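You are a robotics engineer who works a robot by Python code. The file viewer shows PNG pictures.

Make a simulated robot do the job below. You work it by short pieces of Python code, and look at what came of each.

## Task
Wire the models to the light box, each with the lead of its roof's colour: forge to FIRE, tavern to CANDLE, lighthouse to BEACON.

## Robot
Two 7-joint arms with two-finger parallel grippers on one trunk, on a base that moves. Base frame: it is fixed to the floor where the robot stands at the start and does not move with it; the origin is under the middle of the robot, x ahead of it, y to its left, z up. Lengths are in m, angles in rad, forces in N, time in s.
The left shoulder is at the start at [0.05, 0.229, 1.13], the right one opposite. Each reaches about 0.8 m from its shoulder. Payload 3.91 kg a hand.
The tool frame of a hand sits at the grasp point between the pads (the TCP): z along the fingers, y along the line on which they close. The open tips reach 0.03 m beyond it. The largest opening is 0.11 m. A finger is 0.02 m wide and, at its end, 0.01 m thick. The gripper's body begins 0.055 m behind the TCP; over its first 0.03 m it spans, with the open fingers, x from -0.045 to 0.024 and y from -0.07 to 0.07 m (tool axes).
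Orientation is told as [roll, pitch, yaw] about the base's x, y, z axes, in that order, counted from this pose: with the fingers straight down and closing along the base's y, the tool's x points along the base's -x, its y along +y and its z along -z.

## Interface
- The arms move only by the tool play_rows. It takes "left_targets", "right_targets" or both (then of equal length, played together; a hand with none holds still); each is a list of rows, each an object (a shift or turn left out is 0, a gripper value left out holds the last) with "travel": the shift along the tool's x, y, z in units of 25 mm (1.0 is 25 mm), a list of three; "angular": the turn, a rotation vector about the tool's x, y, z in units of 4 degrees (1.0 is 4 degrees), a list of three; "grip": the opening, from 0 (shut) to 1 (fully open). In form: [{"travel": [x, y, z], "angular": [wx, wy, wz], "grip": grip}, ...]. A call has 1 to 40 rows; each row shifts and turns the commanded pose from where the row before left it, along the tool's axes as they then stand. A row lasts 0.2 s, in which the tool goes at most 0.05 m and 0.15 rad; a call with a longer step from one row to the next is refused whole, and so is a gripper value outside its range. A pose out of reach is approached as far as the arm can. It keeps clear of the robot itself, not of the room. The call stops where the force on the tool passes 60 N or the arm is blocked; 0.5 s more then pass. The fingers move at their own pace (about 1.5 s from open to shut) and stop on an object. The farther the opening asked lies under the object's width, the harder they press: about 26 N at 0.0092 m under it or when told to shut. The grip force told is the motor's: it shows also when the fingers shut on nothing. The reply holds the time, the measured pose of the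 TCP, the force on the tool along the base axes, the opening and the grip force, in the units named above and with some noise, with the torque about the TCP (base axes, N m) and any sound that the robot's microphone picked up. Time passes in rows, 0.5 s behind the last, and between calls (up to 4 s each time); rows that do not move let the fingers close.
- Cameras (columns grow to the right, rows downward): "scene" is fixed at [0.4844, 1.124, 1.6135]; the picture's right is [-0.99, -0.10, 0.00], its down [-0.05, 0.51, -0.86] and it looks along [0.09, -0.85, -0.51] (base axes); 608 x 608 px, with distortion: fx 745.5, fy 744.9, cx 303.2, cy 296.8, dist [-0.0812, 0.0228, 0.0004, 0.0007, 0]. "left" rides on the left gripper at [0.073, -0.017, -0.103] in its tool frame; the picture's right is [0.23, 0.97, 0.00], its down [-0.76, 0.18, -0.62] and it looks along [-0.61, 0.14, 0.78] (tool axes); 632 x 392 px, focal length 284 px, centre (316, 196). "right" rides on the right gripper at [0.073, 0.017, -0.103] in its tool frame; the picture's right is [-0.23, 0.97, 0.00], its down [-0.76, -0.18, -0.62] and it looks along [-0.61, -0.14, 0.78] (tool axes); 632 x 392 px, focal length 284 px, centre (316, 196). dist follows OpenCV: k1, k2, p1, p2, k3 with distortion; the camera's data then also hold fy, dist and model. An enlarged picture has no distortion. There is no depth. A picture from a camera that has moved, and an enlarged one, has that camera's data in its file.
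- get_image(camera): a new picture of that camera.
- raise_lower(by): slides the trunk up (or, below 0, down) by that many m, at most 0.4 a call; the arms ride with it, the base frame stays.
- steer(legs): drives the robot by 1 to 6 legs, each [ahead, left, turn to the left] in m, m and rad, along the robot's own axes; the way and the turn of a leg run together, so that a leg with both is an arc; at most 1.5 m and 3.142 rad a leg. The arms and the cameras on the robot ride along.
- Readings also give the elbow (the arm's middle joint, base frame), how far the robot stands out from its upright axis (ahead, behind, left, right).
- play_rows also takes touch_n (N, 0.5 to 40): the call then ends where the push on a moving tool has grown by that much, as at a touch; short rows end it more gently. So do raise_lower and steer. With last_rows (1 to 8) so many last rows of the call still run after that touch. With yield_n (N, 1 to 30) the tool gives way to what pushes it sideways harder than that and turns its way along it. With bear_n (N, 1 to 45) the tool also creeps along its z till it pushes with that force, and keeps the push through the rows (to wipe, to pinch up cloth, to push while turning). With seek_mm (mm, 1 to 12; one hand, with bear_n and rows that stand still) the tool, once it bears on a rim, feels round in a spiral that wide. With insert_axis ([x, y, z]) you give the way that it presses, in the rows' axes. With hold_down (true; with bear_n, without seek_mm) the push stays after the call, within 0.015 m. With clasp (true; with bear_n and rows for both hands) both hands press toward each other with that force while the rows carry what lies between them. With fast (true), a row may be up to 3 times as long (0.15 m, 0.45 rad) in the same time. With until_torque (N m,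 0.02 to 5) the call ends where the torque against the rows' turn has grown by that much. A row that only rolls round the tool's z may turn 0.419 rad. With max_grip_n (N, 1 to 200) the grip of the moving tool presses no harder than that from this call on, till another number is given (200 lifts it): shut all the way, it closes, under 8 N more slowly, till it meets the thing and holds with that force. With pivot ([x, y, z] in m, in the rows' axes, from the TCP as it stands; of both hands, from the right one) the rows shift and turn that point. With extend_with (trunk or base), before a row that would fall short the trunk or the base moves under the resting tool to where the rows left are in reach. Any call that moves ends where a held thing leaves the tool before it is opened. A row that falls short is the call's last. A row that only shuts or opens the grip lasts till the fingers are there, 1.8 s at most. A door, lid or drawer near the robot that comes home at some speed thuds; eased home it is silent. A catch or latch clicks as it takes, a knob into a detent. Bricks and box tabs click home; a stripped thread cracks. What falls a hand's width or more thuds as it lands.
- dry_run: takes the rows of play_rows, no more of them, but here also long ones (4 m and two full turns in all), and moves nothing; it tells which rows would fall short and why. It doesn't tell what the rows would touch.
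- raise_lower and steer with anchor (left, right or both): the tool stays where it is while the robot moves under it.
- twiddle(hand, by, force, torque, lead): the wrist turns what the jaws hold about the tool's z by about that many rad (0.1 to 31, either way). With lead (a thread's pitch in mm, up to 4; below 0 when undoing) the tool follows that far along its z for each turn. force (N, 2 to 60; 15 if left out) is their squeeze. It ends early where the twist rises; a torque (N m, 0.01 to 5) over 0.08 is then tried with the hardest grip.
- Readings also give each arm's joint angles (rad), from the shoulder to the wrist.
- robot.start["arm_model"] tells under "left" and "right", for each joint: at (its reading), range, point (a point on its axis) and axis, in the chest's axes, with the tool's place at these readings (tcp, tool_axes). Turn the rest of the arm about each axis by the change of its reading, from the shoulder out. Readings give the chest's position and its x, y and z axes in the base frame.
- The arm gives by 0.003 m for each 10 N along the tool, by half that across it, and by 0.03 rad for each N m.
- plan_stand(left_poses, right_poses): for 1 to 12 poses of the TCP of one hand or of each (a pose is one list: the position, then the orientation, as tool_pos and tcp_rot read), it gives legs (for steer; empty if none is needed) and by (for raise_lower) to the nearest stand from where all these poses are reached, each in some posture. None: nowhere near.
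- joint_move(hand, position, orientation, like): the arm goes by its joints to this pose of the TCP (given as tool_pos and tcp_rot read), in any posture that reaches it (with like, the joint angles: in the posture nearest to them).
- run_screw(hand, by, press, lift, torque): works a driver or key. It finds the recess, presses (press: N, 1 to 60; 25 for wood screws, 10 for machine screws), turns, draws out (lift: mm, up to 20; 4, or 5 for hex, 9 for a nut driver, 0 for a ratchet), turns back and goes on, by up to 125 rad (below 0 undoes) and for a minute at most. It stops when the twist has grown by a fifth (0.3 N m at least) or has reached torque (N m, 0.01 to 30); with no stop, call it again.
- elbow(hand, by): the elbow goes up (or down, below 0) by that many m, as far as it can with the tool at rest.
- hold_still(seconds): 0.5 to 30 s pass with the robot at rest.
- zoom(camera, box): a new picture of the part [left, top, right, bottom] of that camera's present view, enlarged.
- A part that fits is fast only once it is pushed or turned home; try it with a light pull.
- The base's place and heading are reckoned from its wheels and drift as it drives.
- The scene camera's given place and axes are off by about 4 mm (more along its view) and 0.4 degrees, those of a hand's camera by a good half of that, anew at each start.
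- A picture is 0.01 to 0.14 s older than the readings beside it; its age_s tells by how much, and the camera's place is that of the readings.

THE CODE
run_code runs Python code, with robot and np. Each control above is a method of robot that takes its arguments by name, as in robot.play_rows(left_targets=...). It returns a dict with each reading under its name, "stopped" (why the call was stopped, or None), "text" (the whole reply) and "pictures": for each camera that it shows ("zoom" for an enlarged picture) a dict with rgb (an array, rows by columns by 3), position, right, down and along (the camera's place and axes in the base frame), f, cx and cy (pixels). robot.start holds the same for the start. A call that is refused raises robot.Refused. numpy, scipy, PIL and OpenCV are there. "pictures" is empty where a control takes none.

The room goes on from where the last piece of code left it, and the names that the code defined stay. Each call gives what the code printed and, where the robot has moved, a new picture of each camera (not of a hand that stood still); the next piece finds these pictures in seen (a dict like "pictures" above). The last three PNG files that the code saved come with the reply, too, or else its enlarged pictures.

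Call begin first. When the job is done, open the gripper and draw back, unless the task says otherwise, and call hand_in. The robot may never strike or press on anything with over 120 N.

Request:
begin()

```text
The code runs in /workdir/runs/start0.
clock: 0.0
left_tool_pos: [0.4619, 0.082, 1.0992]
left_tcp_rot: [-0.001, -0.001, -0.001]
left_wrist_force: [-0.4, -0.5, 0.2]
left_ft_torque: [-0.01, -0.03, -0.01]
left_finger_gap: 0.1102
left_grasp_force: 0.1
left_joint angles: [1.792, 0.421, -1.37, 1.543, -1.368, 1.862, -1.969]
left_elbow: [0.3335, 0.3382, 1.1991]
right_tool_pos: [0.3747, -0.3004, 1.1281]
right_tcp_rot: [0.001, 0.001, -0.001]
right_wrist_force: [1.4, 0.5, -0.4]
right_ft_torque: [0.01, 0.02, 0.01]
right_finger_gap: 0.1099
right_grasp_force: 0.0
right_joint angles: [-0.328, 2.213, 0.639, 1.92, -0.93, 1.559, -2.484]
right_elbow: [0.1264, -0.4688, 1.3126]
trunk travel left (down, up): [-0.35, 0.153]
robot x, y, heading: [-0.0025, 0.0004, 0.0]
stands out: [0.507, 0.295, 0.403, 0.545]
chest position: [-0.0002, -0.0009, 1.1289]
chest axes: [[1.0, 0.0, 0.0], [0.0, 1.0, 0.0], [0.0, 0.0, 1.0]]
at 0 s; pictures: scene, right, left
```

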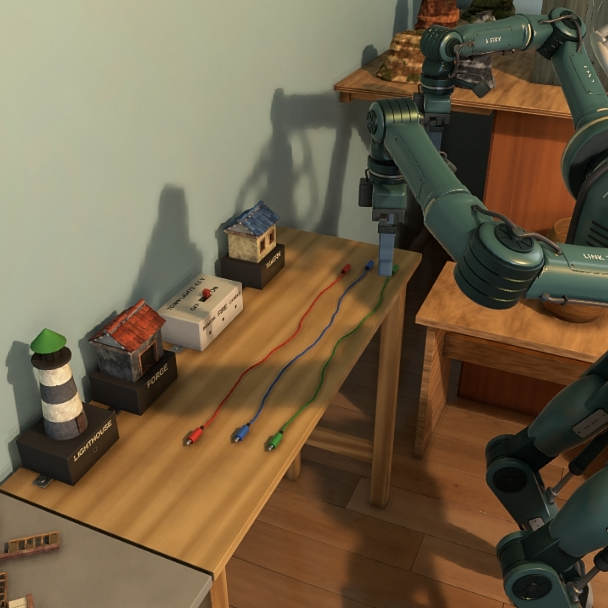

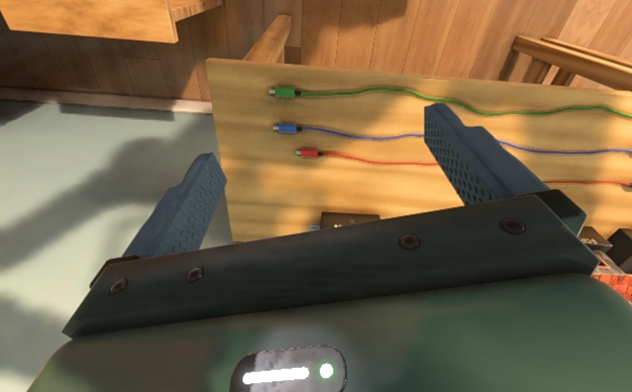

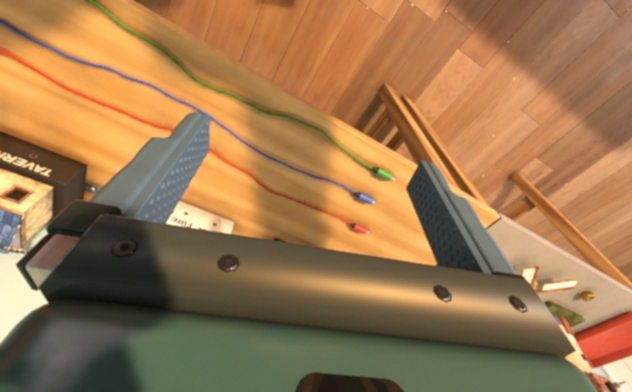

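```python
print(robot.start.keys())
print(robot.start['arm_model'])
for k,v in robot.start['pictures'].items(): print(k,{a:b for a,b in v.items() if a!='rgb'})
from PIL import Image
r=robot.zoom(camera='scene',box=[140,250,260,370]); Image.fromarray(r['pictures']['zoom']['rgb']).save('a.png'); print(r['text'])
r=robot.zoom(camera='scene',box=[0,290,220,510]); Image.fromarray(r['pictures']['zoom']['rgb']).save('b.png')
r=robot.zoom(camera='scene',box=[200,170,420,390]); Image.fromarray(r['pictures']['zoom']['rgb']).save('c.png')
```

```text
dict_keys(['stopped', 'text', 'clock', 'left_tool_pos', 'left_tcp_rot', 'left_wrist_force', 'left_ft_torque', 'left_finger_gap', 'left_grasp_force', 'left_joint angles', 'left_elbow', 'right_tool_pos', 'right_tcp_rot', 'right_wrist_force', 'right_ft_torque', 'right_finger_gap', 'right_grasp_force', 'right_joint angles', 'right_elbow', 'trunk travel left (down, up)', 'robot x, y, heading', 'stands out', 'chest position', 'chest axes', 'pictures', 'arm_model'])
{'left': {'at': [1.79298, 0.42062, -1.37026, 1.54339, -1.36816, 1.86262, -1.96838], 'range': [[-1.15192, 2.96706], [-0.40143, 2.56563], [-2.56563, 2.56563], [0.03491, 2.51327], [-2.86234, 2.86234], [-2.00713, 2.00713], [-3.00197, 3.00197]], 'point': [[0.05, 0.1646, 0.0], [0.05, 0.229, 0.0], [0.1328, 0.267, 0.0187], [0.333, 0.3377, 0.068], [0.3862, 0.2616, 0.0995], [0.4618, 0.0814, 0.1582], [0.4618, 0.0814, 0.1032]], 'axis': [[0.0, -1.0, 0.0], [-0.2203, 0.0, 0.9754], [-0.8904, -0.4083, -0.2011], [0.2952, -0.1819, -0.938], [-0.3707, 0.883, -0.2879], [0.922, 0.3872, 0.0005], [-0.0005, -0.0001, 1.0]], 'slides': [False, False, False, False, False, False, False], 'tcp': [0.4619, 0.0814, -0.0318], 'tool_axes': [[-1.0, -0.0001, -0.0005], [-0.0001, 1.0, 0.0001], [0.0005, 0.0001, -1.0]]},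 'right': {'at': [-0.32795, 2.21308, 0.63862, 1.92073, -0.92974, 1.55788, -2.48325], 'range': [[-1.15192, 2.96706], [-0.40143, 2.56563], [-2.56563, 2.56563], [0.03491, 2.51327], [-2.86234, 2.86234], [-2.00713, 2.00713], [-3.00197, 3.00197]], 'point': [[0.05, -0.1646, 0.0], [0.05, -0.229, 0.0], [0.0679, -0.3035, 0.0527], [0.1281, -0.4701, 0.1796], [0.2141, -0.4241, 0.1904], [0.3757, -0.2997, 0.1878], [0.3757, -0.2998, 0.1328]], 'axis': [[0.0, -1.0, 0.0], [-0.9467, 0.0, 0.3222], [0.193, -0.8008, 0.567], [-0.3572, 0.4809, 0.8007], [0.7923, 0.6099, -0.0129], [-0.61, 0.7924, -0.0011], [0.0007, -0.0008, -1.0]], 'slides': [False, False, False, False, False, False, False], 'tcp': [0.3758, -0.2999, -0.0022], 'tool_axes': [[-1.0, 0.0023, -0.0007], [0.0023, 1.0, -0.0008], [0.0007, -0.0008, -1.0]]}}
scene {'position': array([0.4844, 1.124 , 1.6135]), 'right': array([-0.995 , -0.1002,  0.    ]), 'down': array([-0.0514,  0.5107, -0.8582]), 'along': array([ 0.086 , -0.8539, -0.5132]), 'f': 745.5, 'cx': 303.2, 'cy': 296.8, 'fy': 744.9, 'dist': array([-0.0812,  0.0228,  0.0004,  0.0007,  0.    ]), 'model': 'radial', 'age_s': 0.097}
right {'position': array([ 0.3023, -0.283 ,  1.2309]), 'right': array([ 0.2292,  0.9734, -0.0014]), 'down': array([ 0.7604, -0.1781,  0.6245]), 'along': array([ 0.6076, -0.1441, -0.781 ]), 'f': 284.1, 'cx': 316.0, 'cy': 196.0, 'age_s': 0.12}
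left {'position': array([0.389 , 0.063 , 1.2004]), 'right': array([-2.279e-01,  9.737e-01, -3.000e-04]), 'down': array([0.7613, 0.1783, 0.6234]), 'along': array([ 0.6071,  0.1419, -0.7818]), 'f': 284.1, 'cx': 316.0, 'cy': 196.0, 'age_s': 0.113}
5.03 times; it has an f, cx and cy of its own
at 0 s; pictures: a.png, b.png, c.png
```

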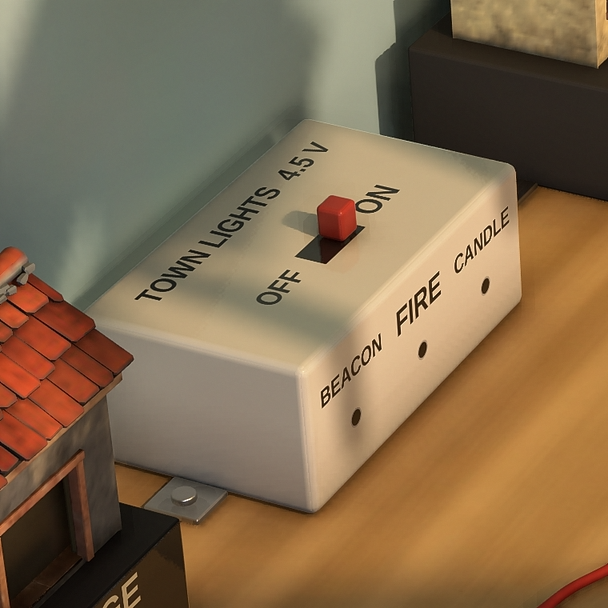

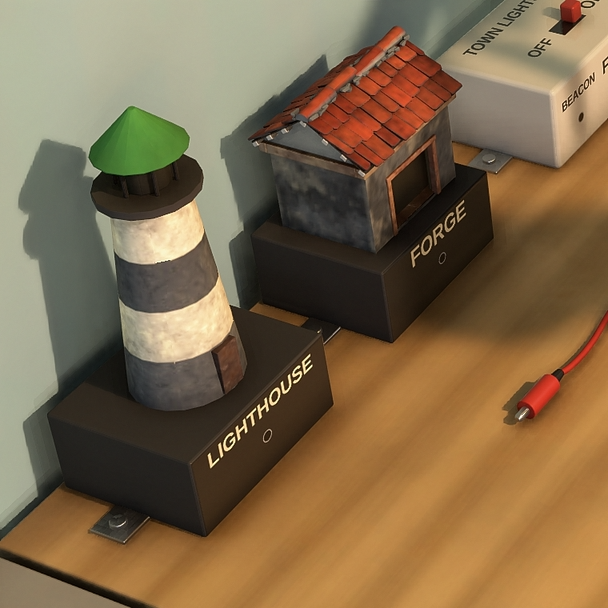

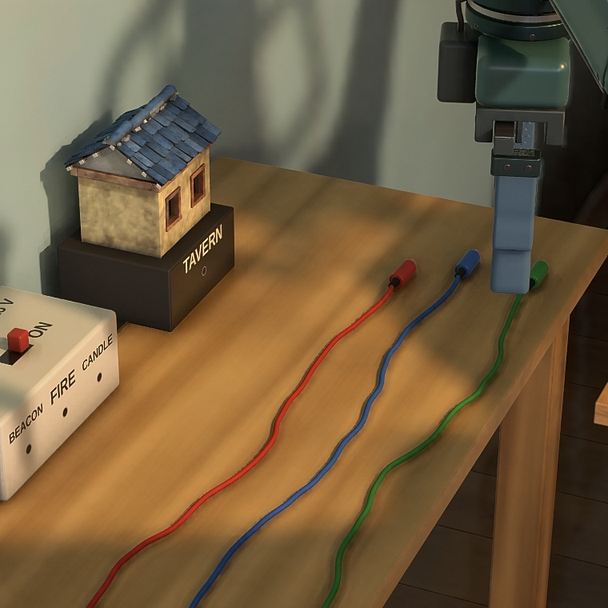

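```python
import cv2, json
from scipy.spatial.transform import Rotation as Rot
np.set_printoptions(precision=4,suppress=True)
def camR(c):
    R=np.array([c['right'],c['down'],c['along']],float).T
    U,_,Vt=np.linalg.svd(R); return U@Vt
def Kof(c): return np.array([[c['f'],0,c['cx']],[0,c.get('fy',c['f']) or c['f'],c['cy']],[0,0,1.]])
def ray(c,u,v):
    d=c.get('dist')
    if d is not None and np.any(d):
        p=cv2.undistortPoints(np.array([[[u,v]]],float),Kof(c),np.array(d,float))[0,0]
    else:
        K=Kof(c); p=[(u-K[0,2])/K[0,0],(v-K[1,2])/K[1,1]]
    d=camR(c)@np.array([p[0],p[1],1.]); return np.array(c['position'],float),d/np.linalg.norm(d)
def proj(c,P):
    P=np.atleast_2d(P); q=(P-np.array(c['position']))@camR(c)
    d=c.get('dist'); d=np.zeros(5) if d is None else np.array(d,float)
    return cv2.projectPoints(q.astype(float),np.zeros(3),np.zeros(3),Kof(c),d)[0][:,0]
def tri(obs):
    A=np.zeros((3,3));b=np.zeros(3);rs=[]
    for c,u,v in obs:
        o,d=ray(c,u,v);M=np.eye(3)-np.outer(d,d);A+=M;b+=M@o;rs.append((o,M))
    P=np.linalg.solve(A,b); return P,[round(float(np.linalg.norm(M@(P-o))),4) for o,M in rs]
def onz(c,u,v,z):
    o,d=ray(c,u,v); return o+d*(z-o[2])/d[2]
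S0=robot.start['pictures']
sc,rc,lc=S0['scene'],S0['right'],S0['left']
print(tri([(sc,346,270),(rc,309,152)]))
print(tri([(sc,370,265),(rc,287,128)]))
print(tri([(sc,395,269),(rc,285,92)]))
print(tri([(sc,195,435),(lc,359,227)]))
print(tri([(sc,242,433),(lc,365,198)]))
print(tri([(sc,276,440),(lc,382,174)]))
print(tri([(sc,421,253),(rc,207,59)]))
print(r['pictures']['zoom'].keys())
```

```text
(array([ 0.5368, -0.3511,  0.8038]), [0.001, 0.001])
(array([ 0.4839, -0.374 ,  0.8073]), [0.0014, 0.0014])
(array([ 0.4279, -0.3601,  0.8077]), [0.0019, 0.0019])
(array([0.7497, 0.2329, 0.8075]), [0.0001, 0.0001])
(array([0.6762, 0.22  , 0.8084]), [0.0015, 0.0015])
(array([0.6202, 0.2305, 0.8083]), [0.0024, 0.0024])
(array([ 0.3636, -0.4545,  0.8017]), [0.0006, 0.0006])
dict_keys(['position', 'right', 'down', 'along', 'f', 'cx', 'cy', 'age_s', 'rgb'])
at 0 s; pictures: none, as the robot has not moved
```

```python
def zm(cam,box,name=None):
    r=robot.zoom(camera=cam,box=[int(b) for b in box]); c=r['pictures']['zoom']
    if name: Image.fromarray(c['rgb']).save(name)
    return c
zt=0.80
for n,(u,v) in dict(t0=(421,253),t1=(214,577),t2=(0,488),t3=(270,226)).items(): print(n,onz(sc,u,v,zt))
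za=zm('scene',[140,250,260,370]); zb=zm('scene',[0,290,220,510]); zc=zm('scene',[200,170,420,390])
for n,(c,u,v) in dict(box0=(za,314,514),box1=(za,522,303),lh0=(zb,206,537),lh1=(zb,333,403),lhb=(zb,67,483),f0=(zb,391,342),f1=(zb,494,238),fb=(zb,258,301),tv0=(zc,168,330),tv1=(zc,235,264)).items(): print(n,onz(c,u,v,zt))
z1=zm('scene',[165,395,285,475],'a.png')
z2=zm('scene',[320,230,420,310],'b.png')
z3=zm('right',[250,70,350,170],'c.png')
```

```text
t0 [ 0.3639 -0.4582  0.8   ]
t1 [0.6656 0.4971 0.8   ]
t2 [1.0193 0.3753 0.8   ]
t3 [ 0.7393 -0.5687  0.8   ]
box0 [ 0.7918 -0.0083  0.8   ]
box1 [ 0.7393 -0.1646  0.8   ]
lh0 [0.9092 0.3583 0.8   ]
lh1 [0.8735 0.2447 0.8   ]
lhb [1.0035 0.3256 0.8   ]
f0 [0.8551 0.1864 0.8   ]
f1 [0.8173 0.075  0.8   ]
fb [0.9516 0.1555 0.8   ]
tv0 [ 0.7155 -0.2515  0.8   ]
tv1 [ 0.6763 -0.3647  0.8   ]
at 0 s; pictures: a.png, b.png, c.png
```

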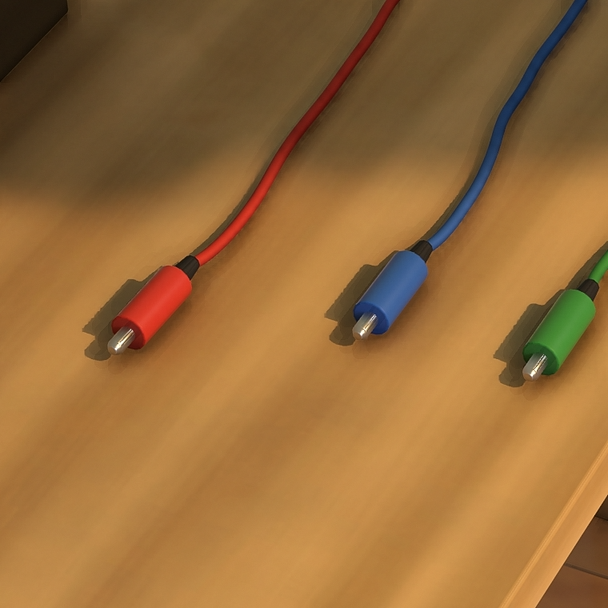

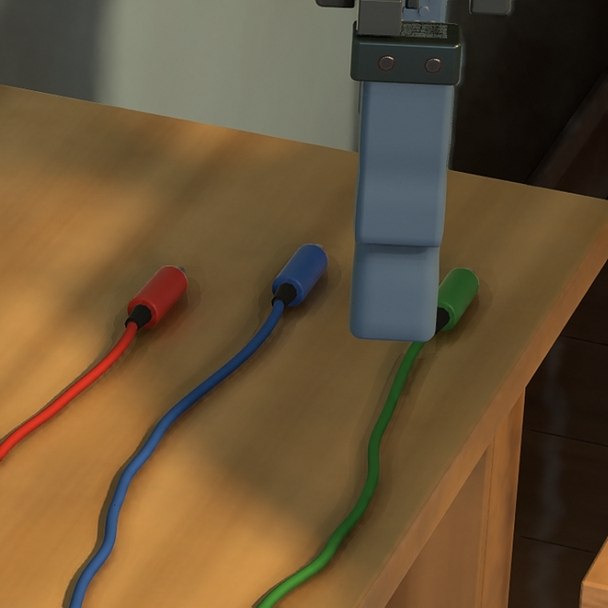

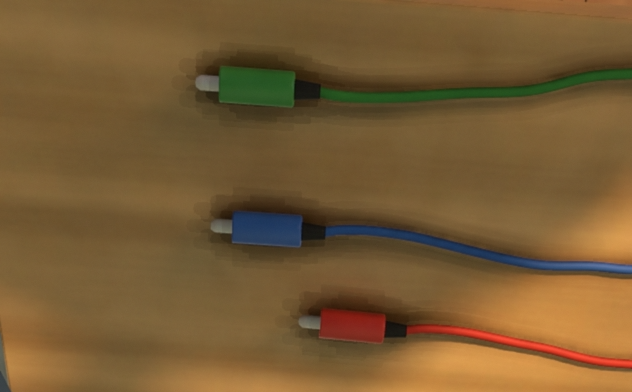

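```python
R0=np.diag([-1.,1,-1])
def Rof(rpy): return Rot.from_euler('xyz',rpy).as_matrix()@R0
def rpyof(R): return Rot.from_matrix(R@R0).as_euler('xyz')
YAW=np.radians(-17.8)
n_=np.array([np.cos(YAW),np.sin(YAW),0]); e_=np.array([-np.sin(YAW),np.cos(YAW),0]); k_=np.array([0,0,1.])
def W(a,b,z): return a*n_+b*e_+z*k_
def T(P): P=np.array(P); return np.array([P@n_,P@e_,P[2]])
last={}
def show(r,h=None):
    last.update(r)
    print('t',r.get('clock'),'stopped:',r['stopped'])
    for s in ([h] if h else ['left','right']):
        print(' ',s,'T',T(r[s+'_tool_pos']),'rpy',np.degrees(r[s+'_tcp_rot']).round(1),'F(T)',T(r[s+'_wrist_force']).round(1),'gap',r[s+'_finger_gap'],'gf',r[s+'_grasp_force'],'q',r[s+'_joint angles'],'elb',T(r[s+'_elbow']).round(3))
r=robot.steer(legs=[[0,0,float(YAW)],[0,0.19,0],[0.10,0,0]])
print(r['text']); show(r)
```

```text
clock: 4.3
left_tool_pos: [0.6202, 0.0928, 1.0979]
left_tcp_rot: [-0.001, 0.001, -0.305]
left_wrist_force: [-0.4, -0.6, -0.1]
left_ft_torque: [0.01, 0.01, 0.01]
left_finger_gap: 0.1102
left_grasp_force: 0.0
left_joint angles: [1.792, 0.421, -1.37, 1.543, -1.368, 1.862, -1.969]
left_elbow: [0.5754, 0.3767, 1.1984]
right_tool_pos: [0.4242, -0.2456, 1.1278]
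right_tcp_rot: [-0.002, -0.001, -0.307]
right_wrist_force: [-0.5, -0.4, -0.4]
right_ft_torque: [0.0, 0.03, -0.01]
right_finger_gap: 0.1099
right_grasp_force: 0.1
right_joint angles: [-0.328, 2.213, 0.639, 1.922, -0.93, 1.559, -2.484]
right_elbow: [0.1336, -0.3315, 1.3108]
trunk travel left (down, up): [-0.35, 0.153]
robot x, y, heading: [0.1516, 0.1508, -0.306]
stands out: [0.507, 0.295, 0.403, 0.545]
chest position: [0.1551, 0.1534, 1.1296]
chest axes: [[0.9539, -0.3002, -0.0004], [0.3002, 0.9539, 0.0], [0.0004, -0.0001, 1.0]]
t 4.3 stopped: None
  left T [0.5621 0.2779 1.0979] rpy [ -0.1   0.1 -17.5] F(T) [-0.2 -0.7 -0.1] gap 0.1102 gf 0.0 q [1.792, 0.421, -1.37, 1.543, -1.368, 1.862, -1.969] elb [0.433 0.535 1.198]
  right T [ 0.479  -0.1042  1.1278] rpy [ -0.1  -0.1 -17.6] F(T) [-0.4 -0.5 -0.4] gap 0.1099 gf 0.1 q [-0.328, 2.213, 0.639, 1.922, -0.93, 1.559, -2.484] elb [ 0.229 -0.275  1.311]
at 4 s; pictures: scene, right, left
```

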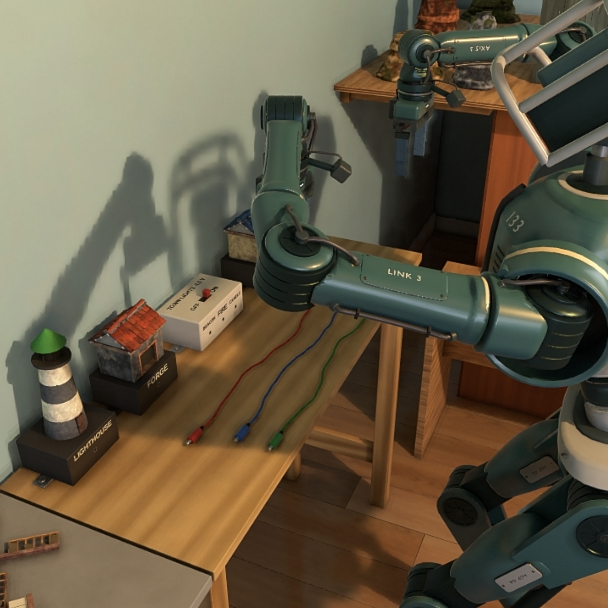

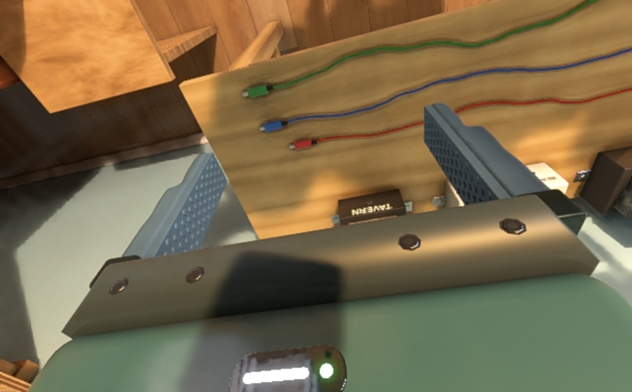

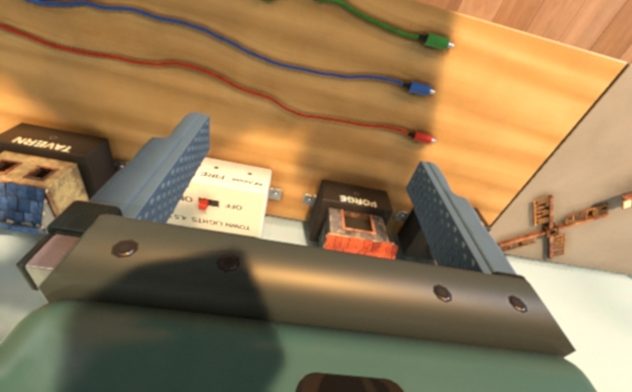

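```python
from scipy.spatial.transform import Slerp
def Rt(yaw_deg=0,pitch_deg=25,roll_deg=0):
    return Rof([np.radians(roll_deg),-np.radians(pitch_deg),YAW+np.radians(yaw_deg)])
def pose(h): return np.array(last[h+'_tool_pos'],float),Rof(last[h+'_tcp_rot'])
def mkrows(p0,Ra,p1,Rb,step=0.03,astep=0.12,grip=None,n=None):
    rv=Rot.from_matrix(Ra.T@Rb).as_rotvec()
    if n is None: n=int(max(1,np.ceil(np.linalg.norm(p1-p0)/step),np.ceil(np.linalg.norm(rv)/astep)))
    rows=[];R=Ra.copy()
    for i in range(n):
        row={'travel':(R.T@(p1-p0)/n/0.025).tolist(),'angular':(rv/n/np.radians(4)).tolist()}
        if grip is not None: row['grip']=float(grip)
        rows.append(row); R=R@Rot.from_rotvec(rv/n).as_matrix()
    return rows
def path_rows(h,wps,**kw):
    p,R=pose(h);rows=[]
    for (p1,R1) in wps:
        if R1 is None: R1=R
        rows+=mkrows(p,R,np.array(p1),R1,**kw); p,R=np.array(p1),R1
    return rows
def play(h,rows,quiet=False,**kw):
    for i in range(0,len(rows),40):
        r=robot.play_rows(**{h+'_targets':rows[i:i+40]},**kw); last.update(r)
        if r['stopped']: break
    if not quiet or r['stopped']: show(r,h)
    extra=[l for l in r['text'].split('\n') if not any(l.startswith(s) for s in ('clock','left_','right_','trunk','robot x','stands','chest'))]
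    if extra: print('  text:',extra)
    return r
def go(h,wps,step=0.03,astep=0.12,grip=None,quiet=False,**kw):
    return play(h,path_rows(h,wps,step=step,astep=astep,grip=grip),quiet=quiet,**kw)
def tcp_for_tip(tip,R): return np.array(tip)-0.03*R[:,2]
def dry(h,wps):
    rows=path_rows(h,wps,step=0.2,astep=0.5)
    r=robot.dry_run(**{h+'_targets':rows}); print(h,len(rows),r['text'])
def P(a,b,z,R): return (tcp_for_tip(W(a,b,z),R),R)
dry('left',[P(.62,.45,.95,Rt(90)),P(.64,.45,.805,Rt(90)),P(.64,.45,.88,Rt(90)),P(.68,.38,.85,Rt(0)),P(.74,.38,.82,Rt(0))])
dry('left',[P(.52,.41,.95,Rt(90)),P(.52,.41,.805,Rt(90)),P(.52,.41,.88,Rt(90)),P(.68,.56,.85,Rt(0)),P(.74,.56,.82,Rt(0))])
dry('left',[P(.57,.41,.95,Rt(90)),P(.57,.41,.805,Rt(90)),P(.57,.41,.88,Rt(90)),P(.68,.10,.85,Rt(0)),P(.74,.10,.82,Rt(0))])
dry('right',[P(.62,-.17,.95,Rt(-90)),P(.62,-.17,.805,Rt(-90)),P(.62,-.17,.88,Rt(-90)),P(.68,.15,.85,Rt(0)),P(.74,.15,.82,Rt(0))])
dry('right',[P(.52,-.21,.95,Rt(-90)),P(.52,-.21,.805,Rt(-90)),P(.52,-.21,.88,Rt(-90)),P(.68,-.08,.85,Rt(0)),P(.74,-.08,.82,Rt(0))])
```

```text
left 11 every row is in reach
left 11 every row is in reach
left 11 every row is in reach
right 11 right hand would fall short: row 5, 7, 8, 9, 10, 11 (row 5: joint 1, 2 at its end (1 is at the shoulder); short by 0.041 m and 0.0 rad; another posture of the arm reaches the last pose; with extend_with the robot looks for a place from which the rows are in reach)
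right 11 right hand would fall short: row 11 (row 11: joint 1, 2 at its end (1 is at the shoulder); short by 0.038 m and 0.0 rad; another posture of the arm reaches the last pose; with extend_with the robot looks for a place from which the rows are in reach)
at 4 s; pictures: scene
```

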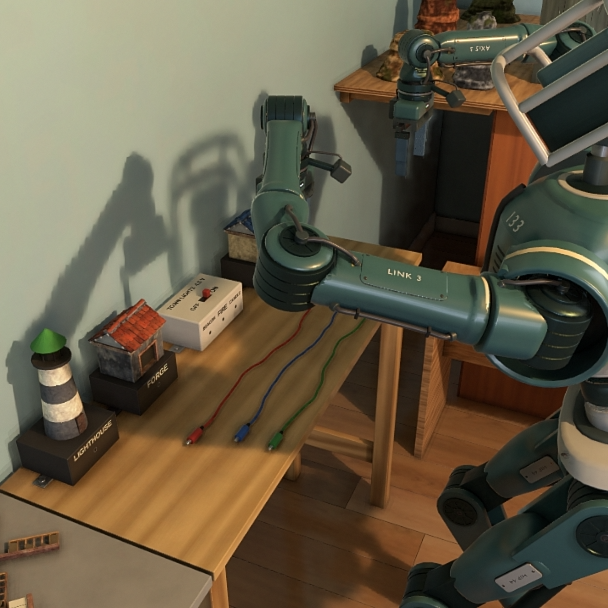

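```python
AM=robot.start['arm_model']
def fk(h,q,chest=None):
    m=AM[h]; R=np.eye(3); t=np.zeros(3); pts=[]
    for i in range(7):
        p=np.array(m['point'][i]); ax=np.array(m['axis'][i]); ax=ax/np.linalg.norm(ax)
        pts.append(R@p+t)
        Ri=Rot.from_rotvec(ax*(q[i]-m['at'][i])).as_matrix()
        t=R@(p-Ri@p)+t; R=R@Ri
    C=np.array(last['chest axes']).T; c=np.array(last['chest position'])
    return C@(R@np.array(m['tcp'])+t)+c, C@R@np.array(m['tool_axes']).T, [C@p+c for p in pts]
ql=last['left_joint angles']
for h in ['left','right']:
    p,R,pts=fk(h,ql); print(h,T(p),np.degrees(rpyof(R)),T(pts[3]))
print(robot.start['text'][:50])
from scipy.optimize import least_squares
def ik(h,p,R,q0,w=0.02):
    rg=np.array(AM[h]['range']); q0=np.clip(q0,rg[:,0]+.02,rg[:,1]-.02)
    def f(q):
        pp,RR,_=fk(h,q); return np.r_[(pp-p)*10,Rot.from_matrix(RR@R.T).as_rotvec()*2,w*(q-q0)]
    s=least_squares(f,q0,bounds=(rg[:,0]+.01,rg[:,1]-.01)); return s.x,np.linalg.norm(s.fun[:6])
for h,wps in [('right',[P(.55,-.1,1.0,Rt(0)),P(.62,-.17,.95,Rt(-90)),P(.62,-.17,.805,Rt(-90)),P(.52,-.21,.805,Rt(-90)),P(.68,.15,.85,Rt(0)),P(.74,.2,.82,Rt(0)),P(.74,-.08,.82,Rt(0))]),
              ('left',[P(.55,.45,1.0,Rt(0)),P(.62,.45,.95,Rt(90)),P(.64,.45,.805,Rt(90)),P(.52,.41,.805,Rt(90)),P(.74,.38,.82,Rt(0)),P(.74,.56,.82,Rt(0)),P(.74,.1,.82,Rt(0))])]:
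    q=np.array(ql)
    for p,R in wps:
        q,e=ik(h,p,R,q); print(h,T(p),q.round(2),round(e,4),T(fk(h,q)[2][3]).round(2))
```

```text
left [0.5623 0.2776 1.0973] [ -0.0558   0.0431 -17.4624] [0.4319 0.5332 1.1972]
right [0.5633 0.1147 1.0974] [  0.0596   0.0396 -17.4686] [ 0.4358 -0.1423  1.1972]
clock: 0.0
left_tool_pos: [0.4619, 0.082, 1.0992]

right [ 0.5373 -0.1     1.0272] [ 1.66  1.27 -1.42  2.17 -1.76  1.49 -2.23] 0.0004 [ 0.27 -0.32  1.14]
right [ 0.62   -0.1573  0.9772] [ 1.58  0.84 -1.53  1.52 -1.92  1.89 -0.95] 0.0004 [ 0.38 -0.25  1.13]
right [ 0.62   -0.1573  0.8322] [ 1.34  0.79 -1.62  1.43 -2.04  1.62 -0.87] 0.0001 [ 0.38 -0.24  1.08]
right [ 0.52   -0.1973  0.8322] [ 1.3   1.12 -1.65  1.86 -2.08  1.62 -0.76] 0.0002 [ 0.3  -0.3   1.09]
right [0.6673 0.15   0.8772] [ 1.46  0.33 -1.67  1.47 -2.08  1.27 -1.89] 0.0005 [ 0.45 -0.11  1.09]
right [0.7273 0.2    0.8472] [ 1.4   0.04 -1.66  0.97 -2.05  1.16 -2.08] 0.0003 [ 0.46 -0.03  1.07]
right [ 0.7273 -0.08    0.8472] [ 1.39  0.73 -1.63  1.31 -1.94  1.01 -2.44] 0.0002 [ 0.39 -0.23  1.08]
left [0.5373 0.45   1.0272] [ 1.65  1.14 -1.41  2.18 -1.78  1.52 -2.11] 0.0003 [0.29 0.7  1.14]
left [0.62   0.4373 0.9772] [ 1.58  0.59 -1.52  1.49 -1.86  1.96 -0.74] 0.0004 [0.42 0.58 1.13]
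left [0.64   0.4373 0.8322] [ 1.36  0.5  -1.63  1.3  -2.01  1.68 -0.75] 0.0001 [0.42 0.56 1.07]
left [0.52   0.3973 0.8322] [ 1.3   0.62 -1.64  1.82 -1.99  1.82 -0.35] 0.0002 [0.4  0.59 1.06]
left [0.7273 0.38   0.8472] [ 1.42  0.54 -1.68  1.29 -1.99  1.06 -2.26] 0.0008 [0.42 0.57 1.08]
left [0.7273 0.56   0.8472] [ 1.38  0.84 -1.61  1.19 -1.8   0.94 -2.71] 0.0003 [0.37 0.64 1.09]
left [0.7273 0.1    0.8472] [ 1.39 -0.35 -1.7   0.46 -1.94  1.1  -2.21] 0.0011 [0.43 0.3  1.07]
at 4 s; pictures: none, as the robot has not moved
```

```python
p,R=P(.56,-.1,1.04,Rt(0))
q,e=ik('right',p,R,np.array([1.66,1.27,-1.42,2.17,-1.76,1.49,-2.23])); print(q,e)
r=robot.joint_move(hand='right',position=p.tolist(),orientation=rpyof(R).tolist(),like=q.tolist()); show(r)
r=go('left',[P(.60,.38,.95,Rt(0))])
```

```text
[ 1.7345  1.2133 -1.3722  2.0948 -1.6832  1.57   -2.264 ] 5.25918994139931e-05
t 8.8 stopped: None
  left T [0.5624 0.2778 1.0985] rpy [ -0.1   0.1 -17.5] F(T) [ 0.   0.6 -0.2] gap 0.1102 gf 0.1 q [1.798, 0.419, -1.367, 1.539, -1.365, 1.868, -1.969] elb [0.432 0.532 1.197]
  right T [ 0.5478 -0.101   1.0675] rpy [  0.1 -24.9 -17.8] F(T) [-0.5  0.6 -0.1] gap 0.1099 gf 0.1 q [1.775, 1.211, -1.412, 2.087, -1.669, 1.562, -2.267] elb [ 0.277 -0.317  1.154]
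t 10.4 stopped: None
  left T [0.5862 0.3785 0.9761] rpy [  0.1 -24.9 -17.9] F(T) [-0.4  0.6  0.5] gap 0.1102 gf 0.0 q [1.616, 0.859, -1.557, 2.016, -1.923, 1.424, -1.97] elb [0.363 0.646 1.139]
  text: ["left joints allow a turn about the tool's z of: [1.047, -5.236]"]
at 10 s; pictures: scene, right, left
```

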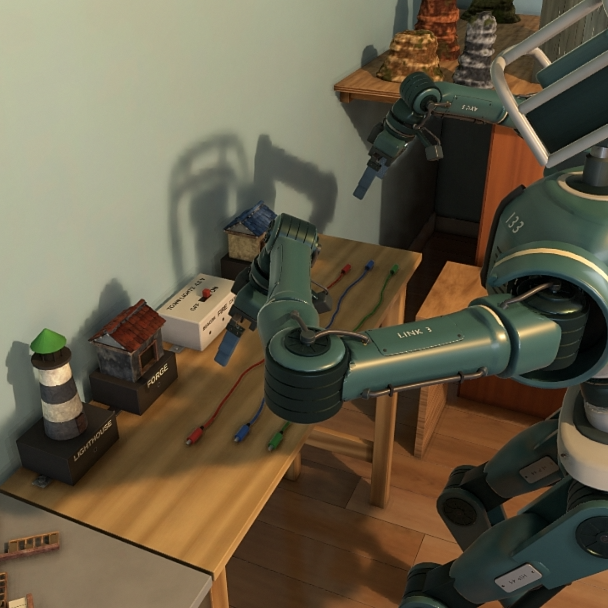

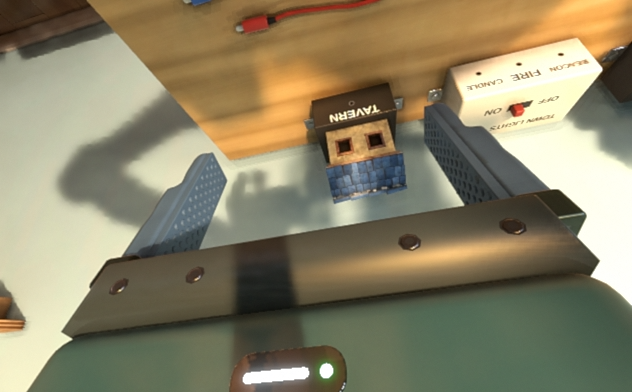

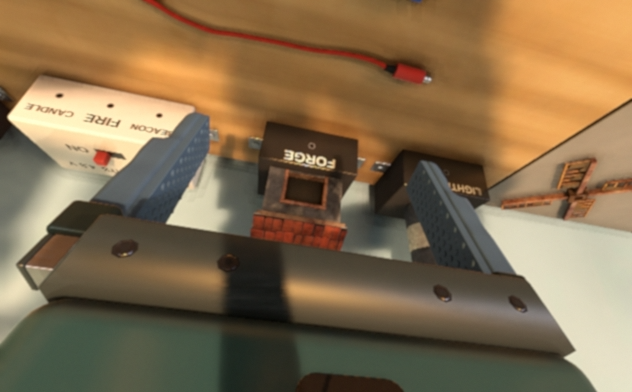

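```python
SOCK={'LH':W(.756,.56,.82),'FO':W(.756,.38,.82),'BE':W(.756,.2,.82),'FI':W(.756,.152,.82),'CA':W(.756,.104,.82),'TA':W(.756,-.08,.82)}
L=seen['left'];Rr=seen['right']
print(tri([(L,59,96),(Rr,478,73)]),T(tri([(L,59,96),(Rr,478,73)])[0]))
print(T(tri([(L,110,105),(Rr,519,64)])[0]),T(tri([(L,159,115),(Rr,561,54)])[0]))
print(T(tri([(L,311,146),(za if False else zb,442,257)])[0]))
print(T(tri([(Rr,351,103),(zc,204,270)])[0]))
r=robot.zoom(camera='left',box=[260,110,365,175]); print(r.keys()); c=r['pictures']['zoom']; print({a:b for a,b in c.items() if a!='rgb'},c['rgb'].shape); print({a:b for a,b in L.items() if a!='rgb'})
Image.fromarray(c['rgb']).save('a.png')
c=zm('left',[10,60,200,178],'b.png')
c=zm('right',[300,70,405,135],'c.png')
```

```text
(array([ 0.7566, -0.1269,  0.8257]), [0.0038, 0.0038]) [0.7592 0.1104 0.8257]
[0.7584 0.1628 0.8257] [0.7582 0.2149 0.8255]
[0.7466 0.3914 0.8369]
[ 0.7487 -0.0679  0.8323]
dict_keys(['stopped', 'text', '6.02 times; it has an f, cx and cy of its own', 'pictures'])
{'position': array([0.5653, 0.1985, 1.0385]), 'right': array([ 0.1069,  0.9895, -0.0972]), 'down': array([0.4596, 0.0375, 0.8874]), 'along': array([ 0.8817, -0.1394, -0.4507]), 'f': 1710.2, 'cx': 337.1, 'cy': 518.0, 'age_s': 0.11} (392, 632, 3)
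{'position': array([0.5653, 0.1985, 1.0385]), 'right': array([ 0.1069,  0.9895, -0.0972]), 'down': array([0.4596, 0.0375, 0.8874]), 'along': array([ 0.8817, -0.1394, -0.4507]), 'f': 284.1, 'cx': 316.0, 'cy': 196.0, 'age_s': 0.11}
at 10 s; pictures: a.png, b.png, c.png
```

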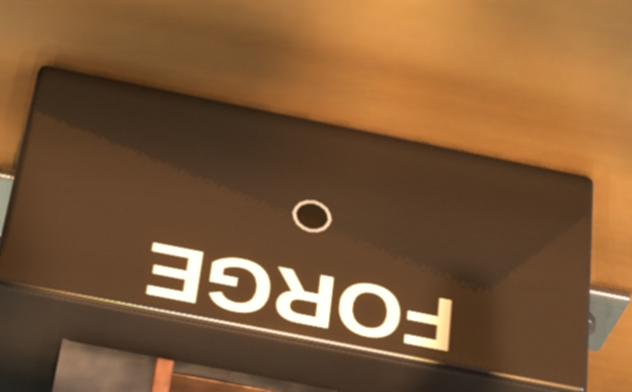

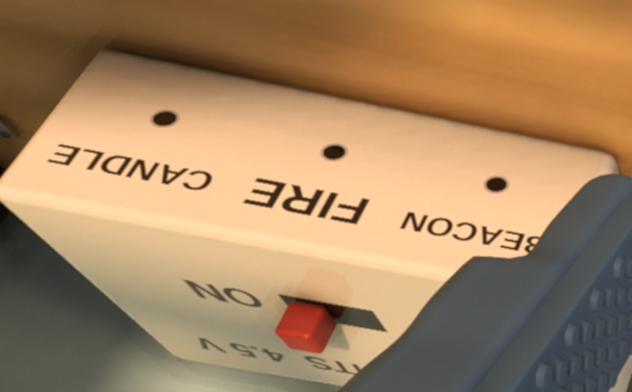

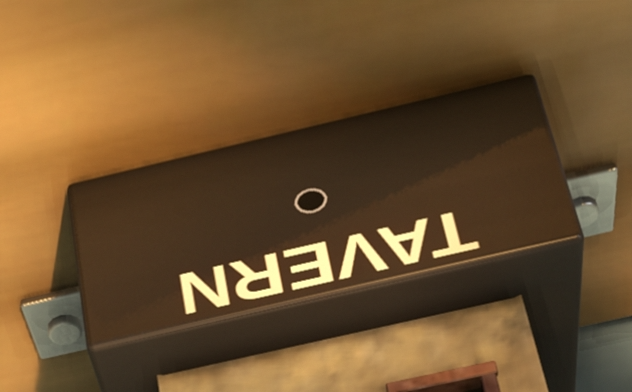

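```python
SOCK={'LH':W(.757,.572,.826),'FO':W(.757,.39,.826),'BE':W(.758,.2149,.826),'FI':W(.758,.1628,.826),'CA':W(.758,.1104,.826),'TA':W(.757,-.068,.826)}
OBS=[]; TILES=[]
def curcam(h):
    return robot.get_image(camera=h)['pictures'][h]
def detect(c,name,Pw):
    g=cv2.cvtColor(c['rgb'],cv2.COLOR_RGB2GRAY).astype(np.float32); g=cv2.GaussianBlur(g,(0,0),1.0)
    u0,v0=proj(c,Pw)[0]; dist=(Pw-c['position'])@c['along']; s=c['f']/dist
    ks=int(s*0.016)|1; K=cv2.getStructuringElement(cv2.MORPH_ELLIPSE,(ks,ks))
    hole=name in('BE','FI','CA')
    t=cv2.morphologyEx(g,cv2.MORPH_BLACKHAT if hole else cv2.MORPH_TOPHAT,K)
    yy,xx=np.mgrid[:g.shape[0],:g.shape[1]]; near=np.hypot(xx-u0,yy-v0)<s*0.008
    if not near.any(): return None
    th=t[near].max()*0.45
    if th<8: return None
    cs,_=cv2.findContours((t>th).astype(np.uint8),cv2.RETR_EXTERNAL,cv2.CHAIN_APPROX_NONE)
    best=None
    for k in cs:
        if len(k)<20: continue
        el=cv2.fitEllipse(k); A=cv2.contourArea(k); Ae=np.pi*el[1][0]*el[1][1]/4
        if not(0.93<A/Ae<1.07): continue
        D=max(el[1])/s
        if not 0.0035<D<0.014: continue
        d=np.hypot(el[0][0]-u0,el[0][1]-v0)/s
        if d<0.011 and (best is None or d<best[0]): best=(d,el,D)
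    return best
def survey(h,names=None):
    c0=curcam(h)
    for nme,Pw in SOCK.items():
        if names and nme not in names: continue
        if (Pw-c0['position'])@c0['along']<0.05: continue
        u,v=proj(c0,Pw)[0]
        if not(15<u<617 and 12<v<225): continue
        l=int(np.clip(u-52,0,632-105)); t=int(np.clip(v-32,0,392-65))
        c=zm(h,[l,t,l+105,t+65]); b=detect(c,nme,Pw)
        if b is None: continue
        (uu,vv)=b[1][0]
        cc={k:x for k,x in c.items() if k!='rgb'}
        OBS.append((h,nme,cc,uu,vv))
        im=c['rgb'].copy(); cv2.ellipse(im,b[1],(0,255,0),1)
        im=cv2.getRectSubPix(im,(110,110),(uu,vv)); cv2.putText(im,f'{len(OBS)-1}{nme}',(2,12),0,0.45,(0,255,255),1); TILES.append(im)
def montage(t,name,nc=8):
    t=list(t)
    while len(t)%nc: t.append(np.zeros_like(t[0]))
    Image.fromarray(np.vstack([np.hstack(t[i:i+nc]) for i in range(0,len(t),nc)])).save(name)
survey('left'); survey('right')
for v in [(.66,.38,.88,0,25),(.66,.56,.88,0,25),(.62,.50,.92,-30,25),(.62,.42,.92,35,15),(.62,.30,.92,-30,25),(.66,.17,.88,0,25),(.62,.2,.93,35,15),(.60,.25,.97,0,5)]:
    r=go('left',[P(*v[:3],Rt(v[3],v[4]))],quiet=True)
    if r['stopped']: break
    robot.hold_still(seconds=0.5)
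    survey('left')
show(r)
montage(TILES,'a.png'); print(len(OBS))
```

```text
text: ["left joints allow a turn about the tool's z of: [1.047, -5.76]"]
  text: ["left joints allow a turn about the tool's z of: [0.349, -5.585]"]
  text: ['left hand out of reach, approached as far as the arm can: row 5 (row 5: joint 7 at its end (1 is at the shoulder); short by 0.004 m and 0.035 rad)', "left joints allow a turn about the tool's z of: [0.0, -5.934]"]
Traceback (most recent call last):
  File "code9", line 51, in <module>
    survey('left')
    ~~~~~~^^^^^^^^
  File "code9", line 35, in survey
    c=zm(h,[l,t,l+105,t+65]); b=detect(c,nme,Pw)
                                ~~~~~~^^^^^^^^^^
  File "code9", line 21, in detect
    if not(0.93<A/Ae<1.07): continue
                ~^~~
ZeroDivisionError: float division by zero
at 16 s; pictures: scene, left, 046_zoom.png, 047_zoom.png, 051_zoom.png
```

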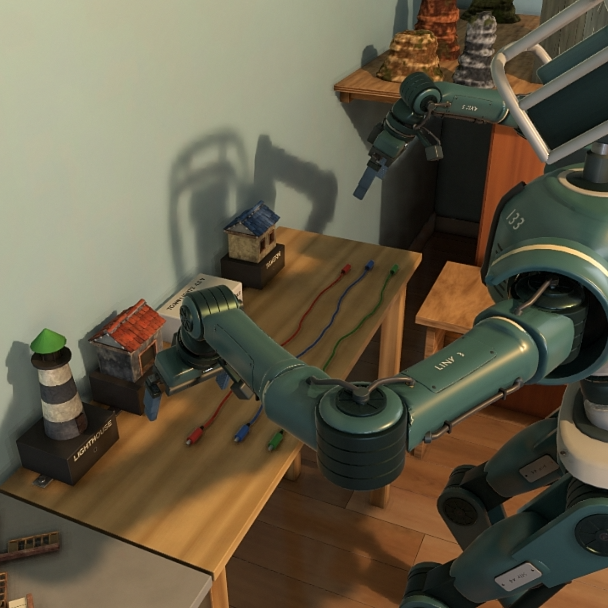

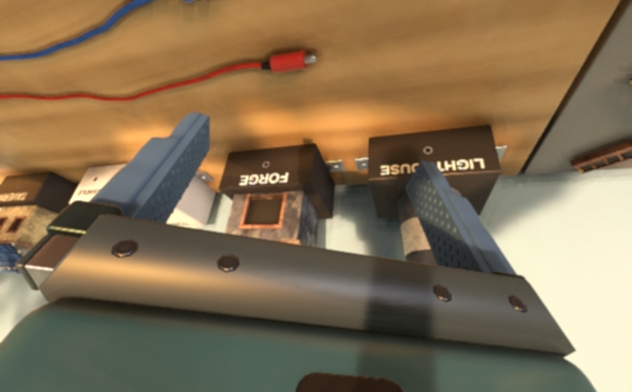

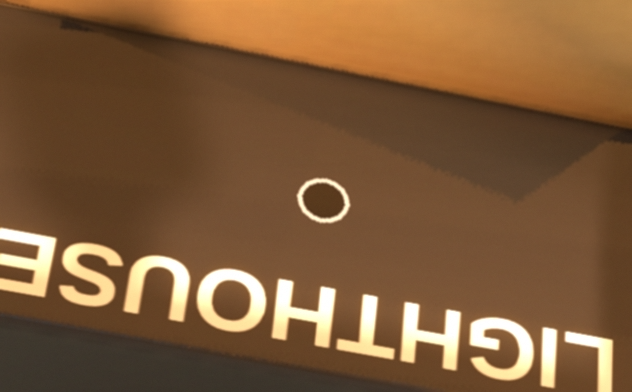

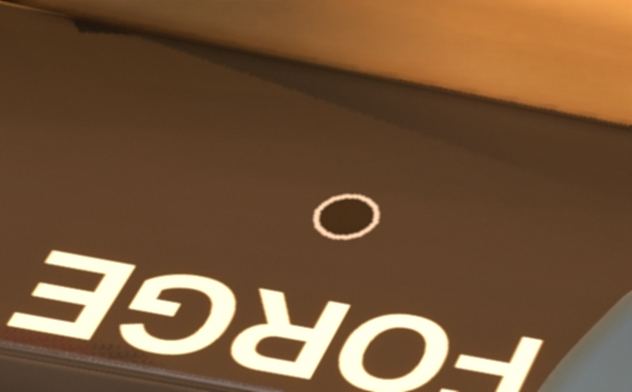

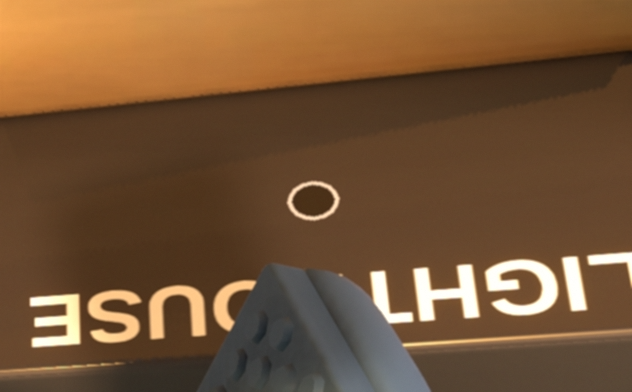

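```python
def detect(c,name,Pw):
    g=cv2.cvtColor(c['rgb'],cv2.COLOR_RGB2GRAY).astype(np.float32); g=cv2.GaussianBlur(g,(0,0),1.0)
    u0,v0=proj(c,Pw)[0]; dist=(Pw-c['position'])@c['along']; s=c['f']/dist
    ks=int(s*0.016)|1; K=cv2.getStructuringElement(cv2.MORPH_RECT,(ks,ks))
    hole=name in('BE','FI','CA')
    t=cv2.morphologyEx(g,cv2.MORPH_BLACKHAT if hole else cv2.MORPH_TOPHAT,K)
    yy,xx=np.mgrid[:g.shape[0],:g.shape[1]]; near=np.hypot(xx-u0,yy-v0)<s*0.007
    if not near.any(): return None
    th=t[near].max()*0.45
    if th<8: return None
    cs,_=cv2.findContours((t>th).astype(np.uint8),cv2.RETR_EXTERNAL,cv2.CHAIN_APPROX_NONE)
    best=None
    for k in cs:
        if len(k)<20: continue
        el=cv2.fitEllipse(k); A=cv2.contourArea(k); Ae=np.pi*el[1][0]*el[1][1]/4+1e-6
        if not(0.93<A/Ae<1.07): continue
        D=max(el[1])/s
        if not 0.0035<D<0.014: continue
        d=np.hypot(el[0][0]-u0,el[0][1]-v0)/s
        if d<0.010 and (best is None or d<best[0]): best=(d,el,D)
    return best
def play(h,rows,quiet=False,**kw):
    for i in range(0,len(rows),40):
        r=robot.play_rows(**{h+'_targets':rows[i:i+40]},**kw); last.update(r)
        if r['stopped']: break
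    if not quiet or r['stopped']: show(r,h)
    extra=[l for l in r['text'].split('\n') if 'joints allow' not in l and not any(l.startswith(s) for s in ('clock','left_','right_','trunk','robot x','stands','chest'))]
    if extra: print('  text:',extra)
    return r
def still(s=0.5):
    r=robot.hold_still(seconds=s); last.update(r); return r
still()
for v in [(.62,.42,.92,35,15),(.62,.30,.92,-25,25),(.66,.17,.88,0,25),(.62,.2,.93,35,15),(.60,.25,.97,0,5),(.60,.48,.97,0,15)]:
    r=go('left',[P(*v[:3],Rt(v[3],v[4]))],quiet=True)
    if r['stopped']: break
    still()
    survey('left')
show(r)
for v in [(.66,-.07,.88,0,25),(.62,.0,.92,25,25),(.62,-.02,.92,-35,15),(.66,.13,.88,0,25),(.66,.2,.88,0,25),(.62,.18,.93,-35,15),(.62,.08,.93,30,25),(.60,.05,.97,0,5),(.58,-.12,.97,0,25)]:
    r=go('right',[P(*v[:3],Rt(v[3],v[4]))],quiet=True)
    if r['stopped']: break
    still()
    survey('right')
show(r)
montage(TILES,'a.png',10); print(len(OBS))
```

```text
t 30.5 stopped: None
  left T [0.5927 0.4793 0.9989] rpy [ -0.2 -15.  -17.9] F(T) [-0.4  0.6  0.2] gap 0.1102 gf 0.1 q [1.532, 1.035, -1.372, 1.847, -1.73, 1.55, -2.353] elb [0.325 0.68  1.134]
  right T [ 0.5475 -0.1005  1.0667] rpy [  0.1 -24.9 -17.8] F(T) [-0.7  0.2 -0.2] gap 0.1099 gf 0.1 q [1.723, 1.218, -1.377, 2.098, -1.691, 1.557, -2.264] elb [ 0.278 -0.318  1.157]
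t 50.3 stopped: None
  left T [0.5928 0.4794 0.9987] rpy [ -0.2 -15.  -17.8] F(T) [ 0.5  0.2 -0.9] gap 0.1102 gf 0.0 q [1.525, 1.031, -1.36, 1.845, -1.733, 1.559, -2.351] elb [0.325 0.677 1.129]
  right T [ 0.5685 -0.1214  0.9981] rpy [ -0.1 -25.  -17.9] F(T) [-0.4 -0.7  0.6] gap 0.1099 gf 0.0 q [1.52, 1.257, -1.389, 2.061, -1.838, 1.396, -2.321] elb [ 0.269 -0.321  1.131]
65
at 51 s; pictures: scene, right, left, a.png
```

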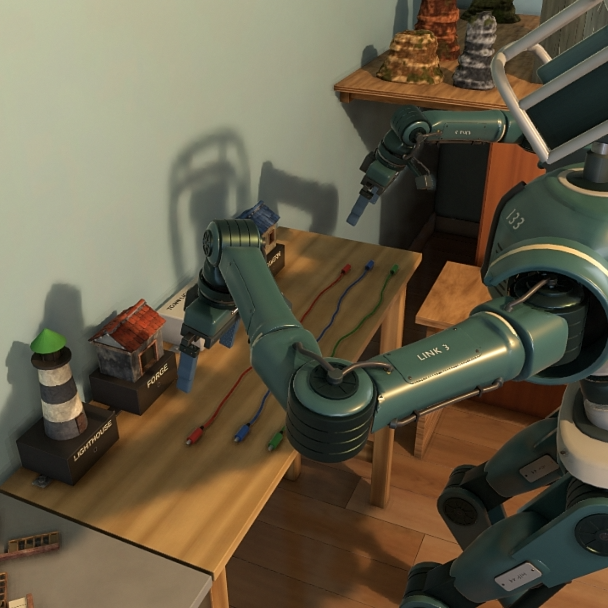

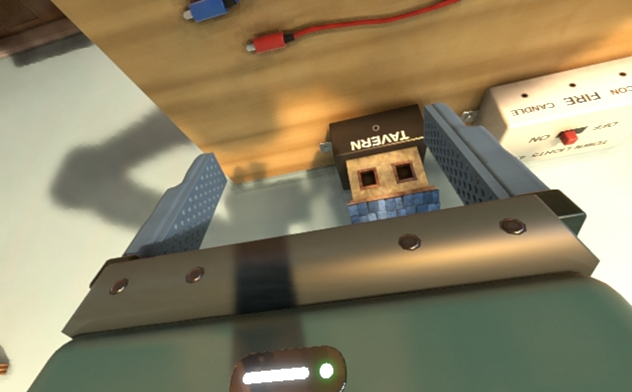

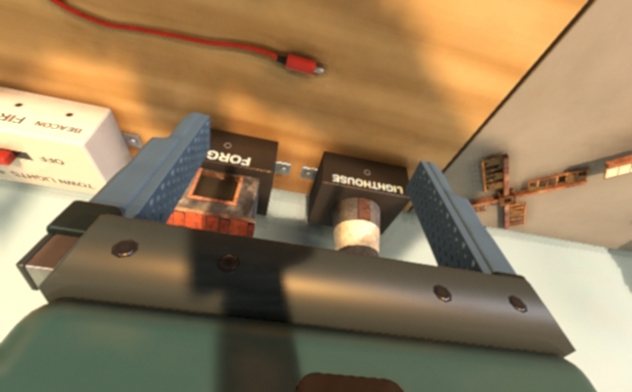

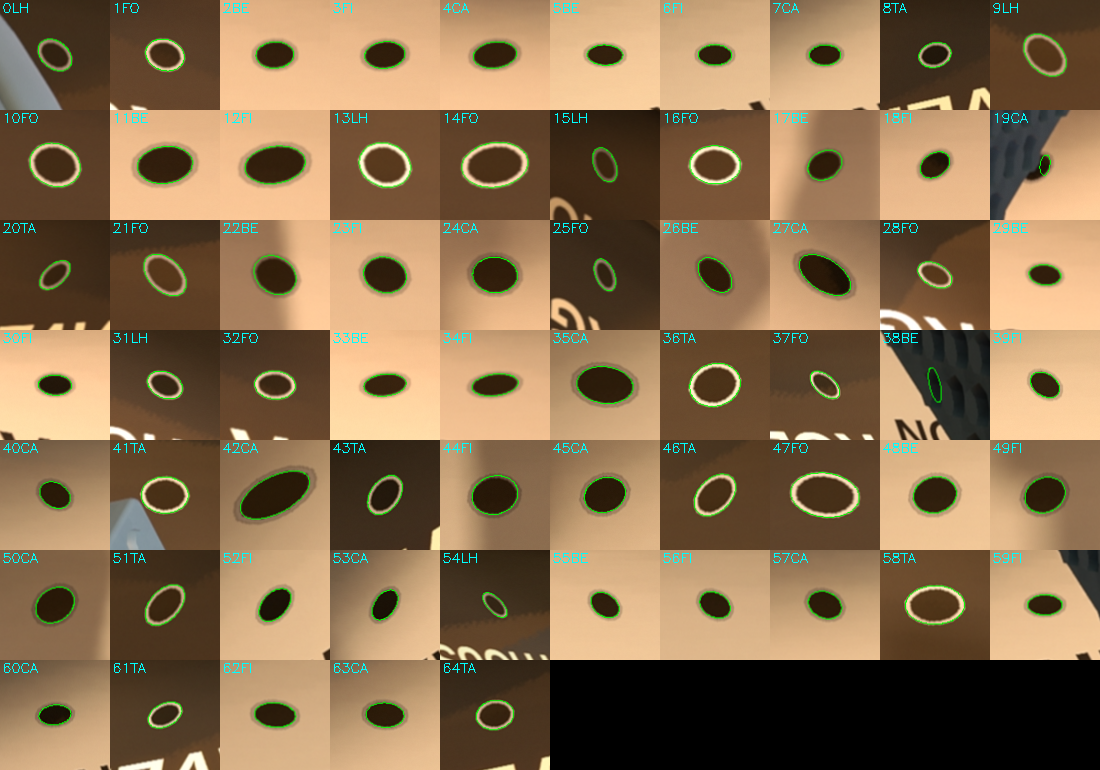

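```python
good=[o for i,o in enumerate(OBS) if i not in (19,38)]
names=list(SOCK)
def corr(c,x):
    R=camR(c); c=dict(c); c['position']=np.array(c['position'])+R@x[:3]; R=R@Rot.from_rotvec(x[3:6]).as_matrix()
    c['right'],c['down'],c['along']=R.T; return c
def res(x):
    out=[]
    for h,nme,c,u,v in good:
        cc=corr(c,x[:6] if h=='left' else x[6:12]); Pw=x[12+3*names.index(nme):][:3]
        q=(Pw-cc['position'])@camR(cc)
        out+=list((np.array([(u-c['cx'])/c['f'],(v-c['cy'])/c['f']])*q[2]-q[:2])/0.0004)
    return np.r_[out,x[:3]/.003,x[3:6]/.005,x[6:9]/.003,x[9:12]/.005]
x0=np.r_[np.zeros(12),np.concatenate([SOCK[k] for k in names])]
s=least_squares(res,x0,loss='soft_l1',x_scale=0.001)
print('rms mm',np.sqrt(np.mean(s.fun[:-12]**2))*.4,'max',np.abs(s.fun[:-12]).max()*.4, 'before',np.sqrt(np.mean(res(x0)[:-12]**2))*.4)
sd=np.sqrt(np.diag(np.linalg.inv(s.jac.T@s.jac)))
CAL={'left':s.x[:6],'right':s.x[6:12]}; print(CAL,sd[:12])
for i,k in enumerate(names): SOCK[k]=s.x[12+3*i:15+3*i]; print(k,T(SOCK[k]),sd[12+3*i:15+3*i])
```

```text
rms mm 0.7517025996799618 max 2.8855828239752466 before 2.7220350907588395
{'left': array([-0.0022,  0.0006, -0.0033,  0.0013,  0.006 , -0.0009]), 'right': array([-0.0009,  0.0081, -0.0017,  0.0026,  0.0038, -0.0021])} [0.0006 0.0012 0.0007 0.002  0.0015 0.0009 0.0006 0.0012 0.0007 0.0018
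 0.0017 0.0009]
LH [0.7533 0.5722 0.8292] [0.0009 0.0006 0.0012]
FO [0.7554 0.3931 0.8295] [0.0007 0.0005 0.0012]
BE [0.758  0.2152 0.8293] [0.0005 0.0005 0.0012]
FI [0.7582 0.1636 0.8296] [0.0005 0.0005 0.0011]
CA [0.7587 0.1112 0.8296] [0.0005 0.0005 0.0012]
TA [ 0.7608 -0.0665  0.8299] [0.0006 0.0006 0.0012]
at 51 s; pictures: none, as the robot has not moved
```

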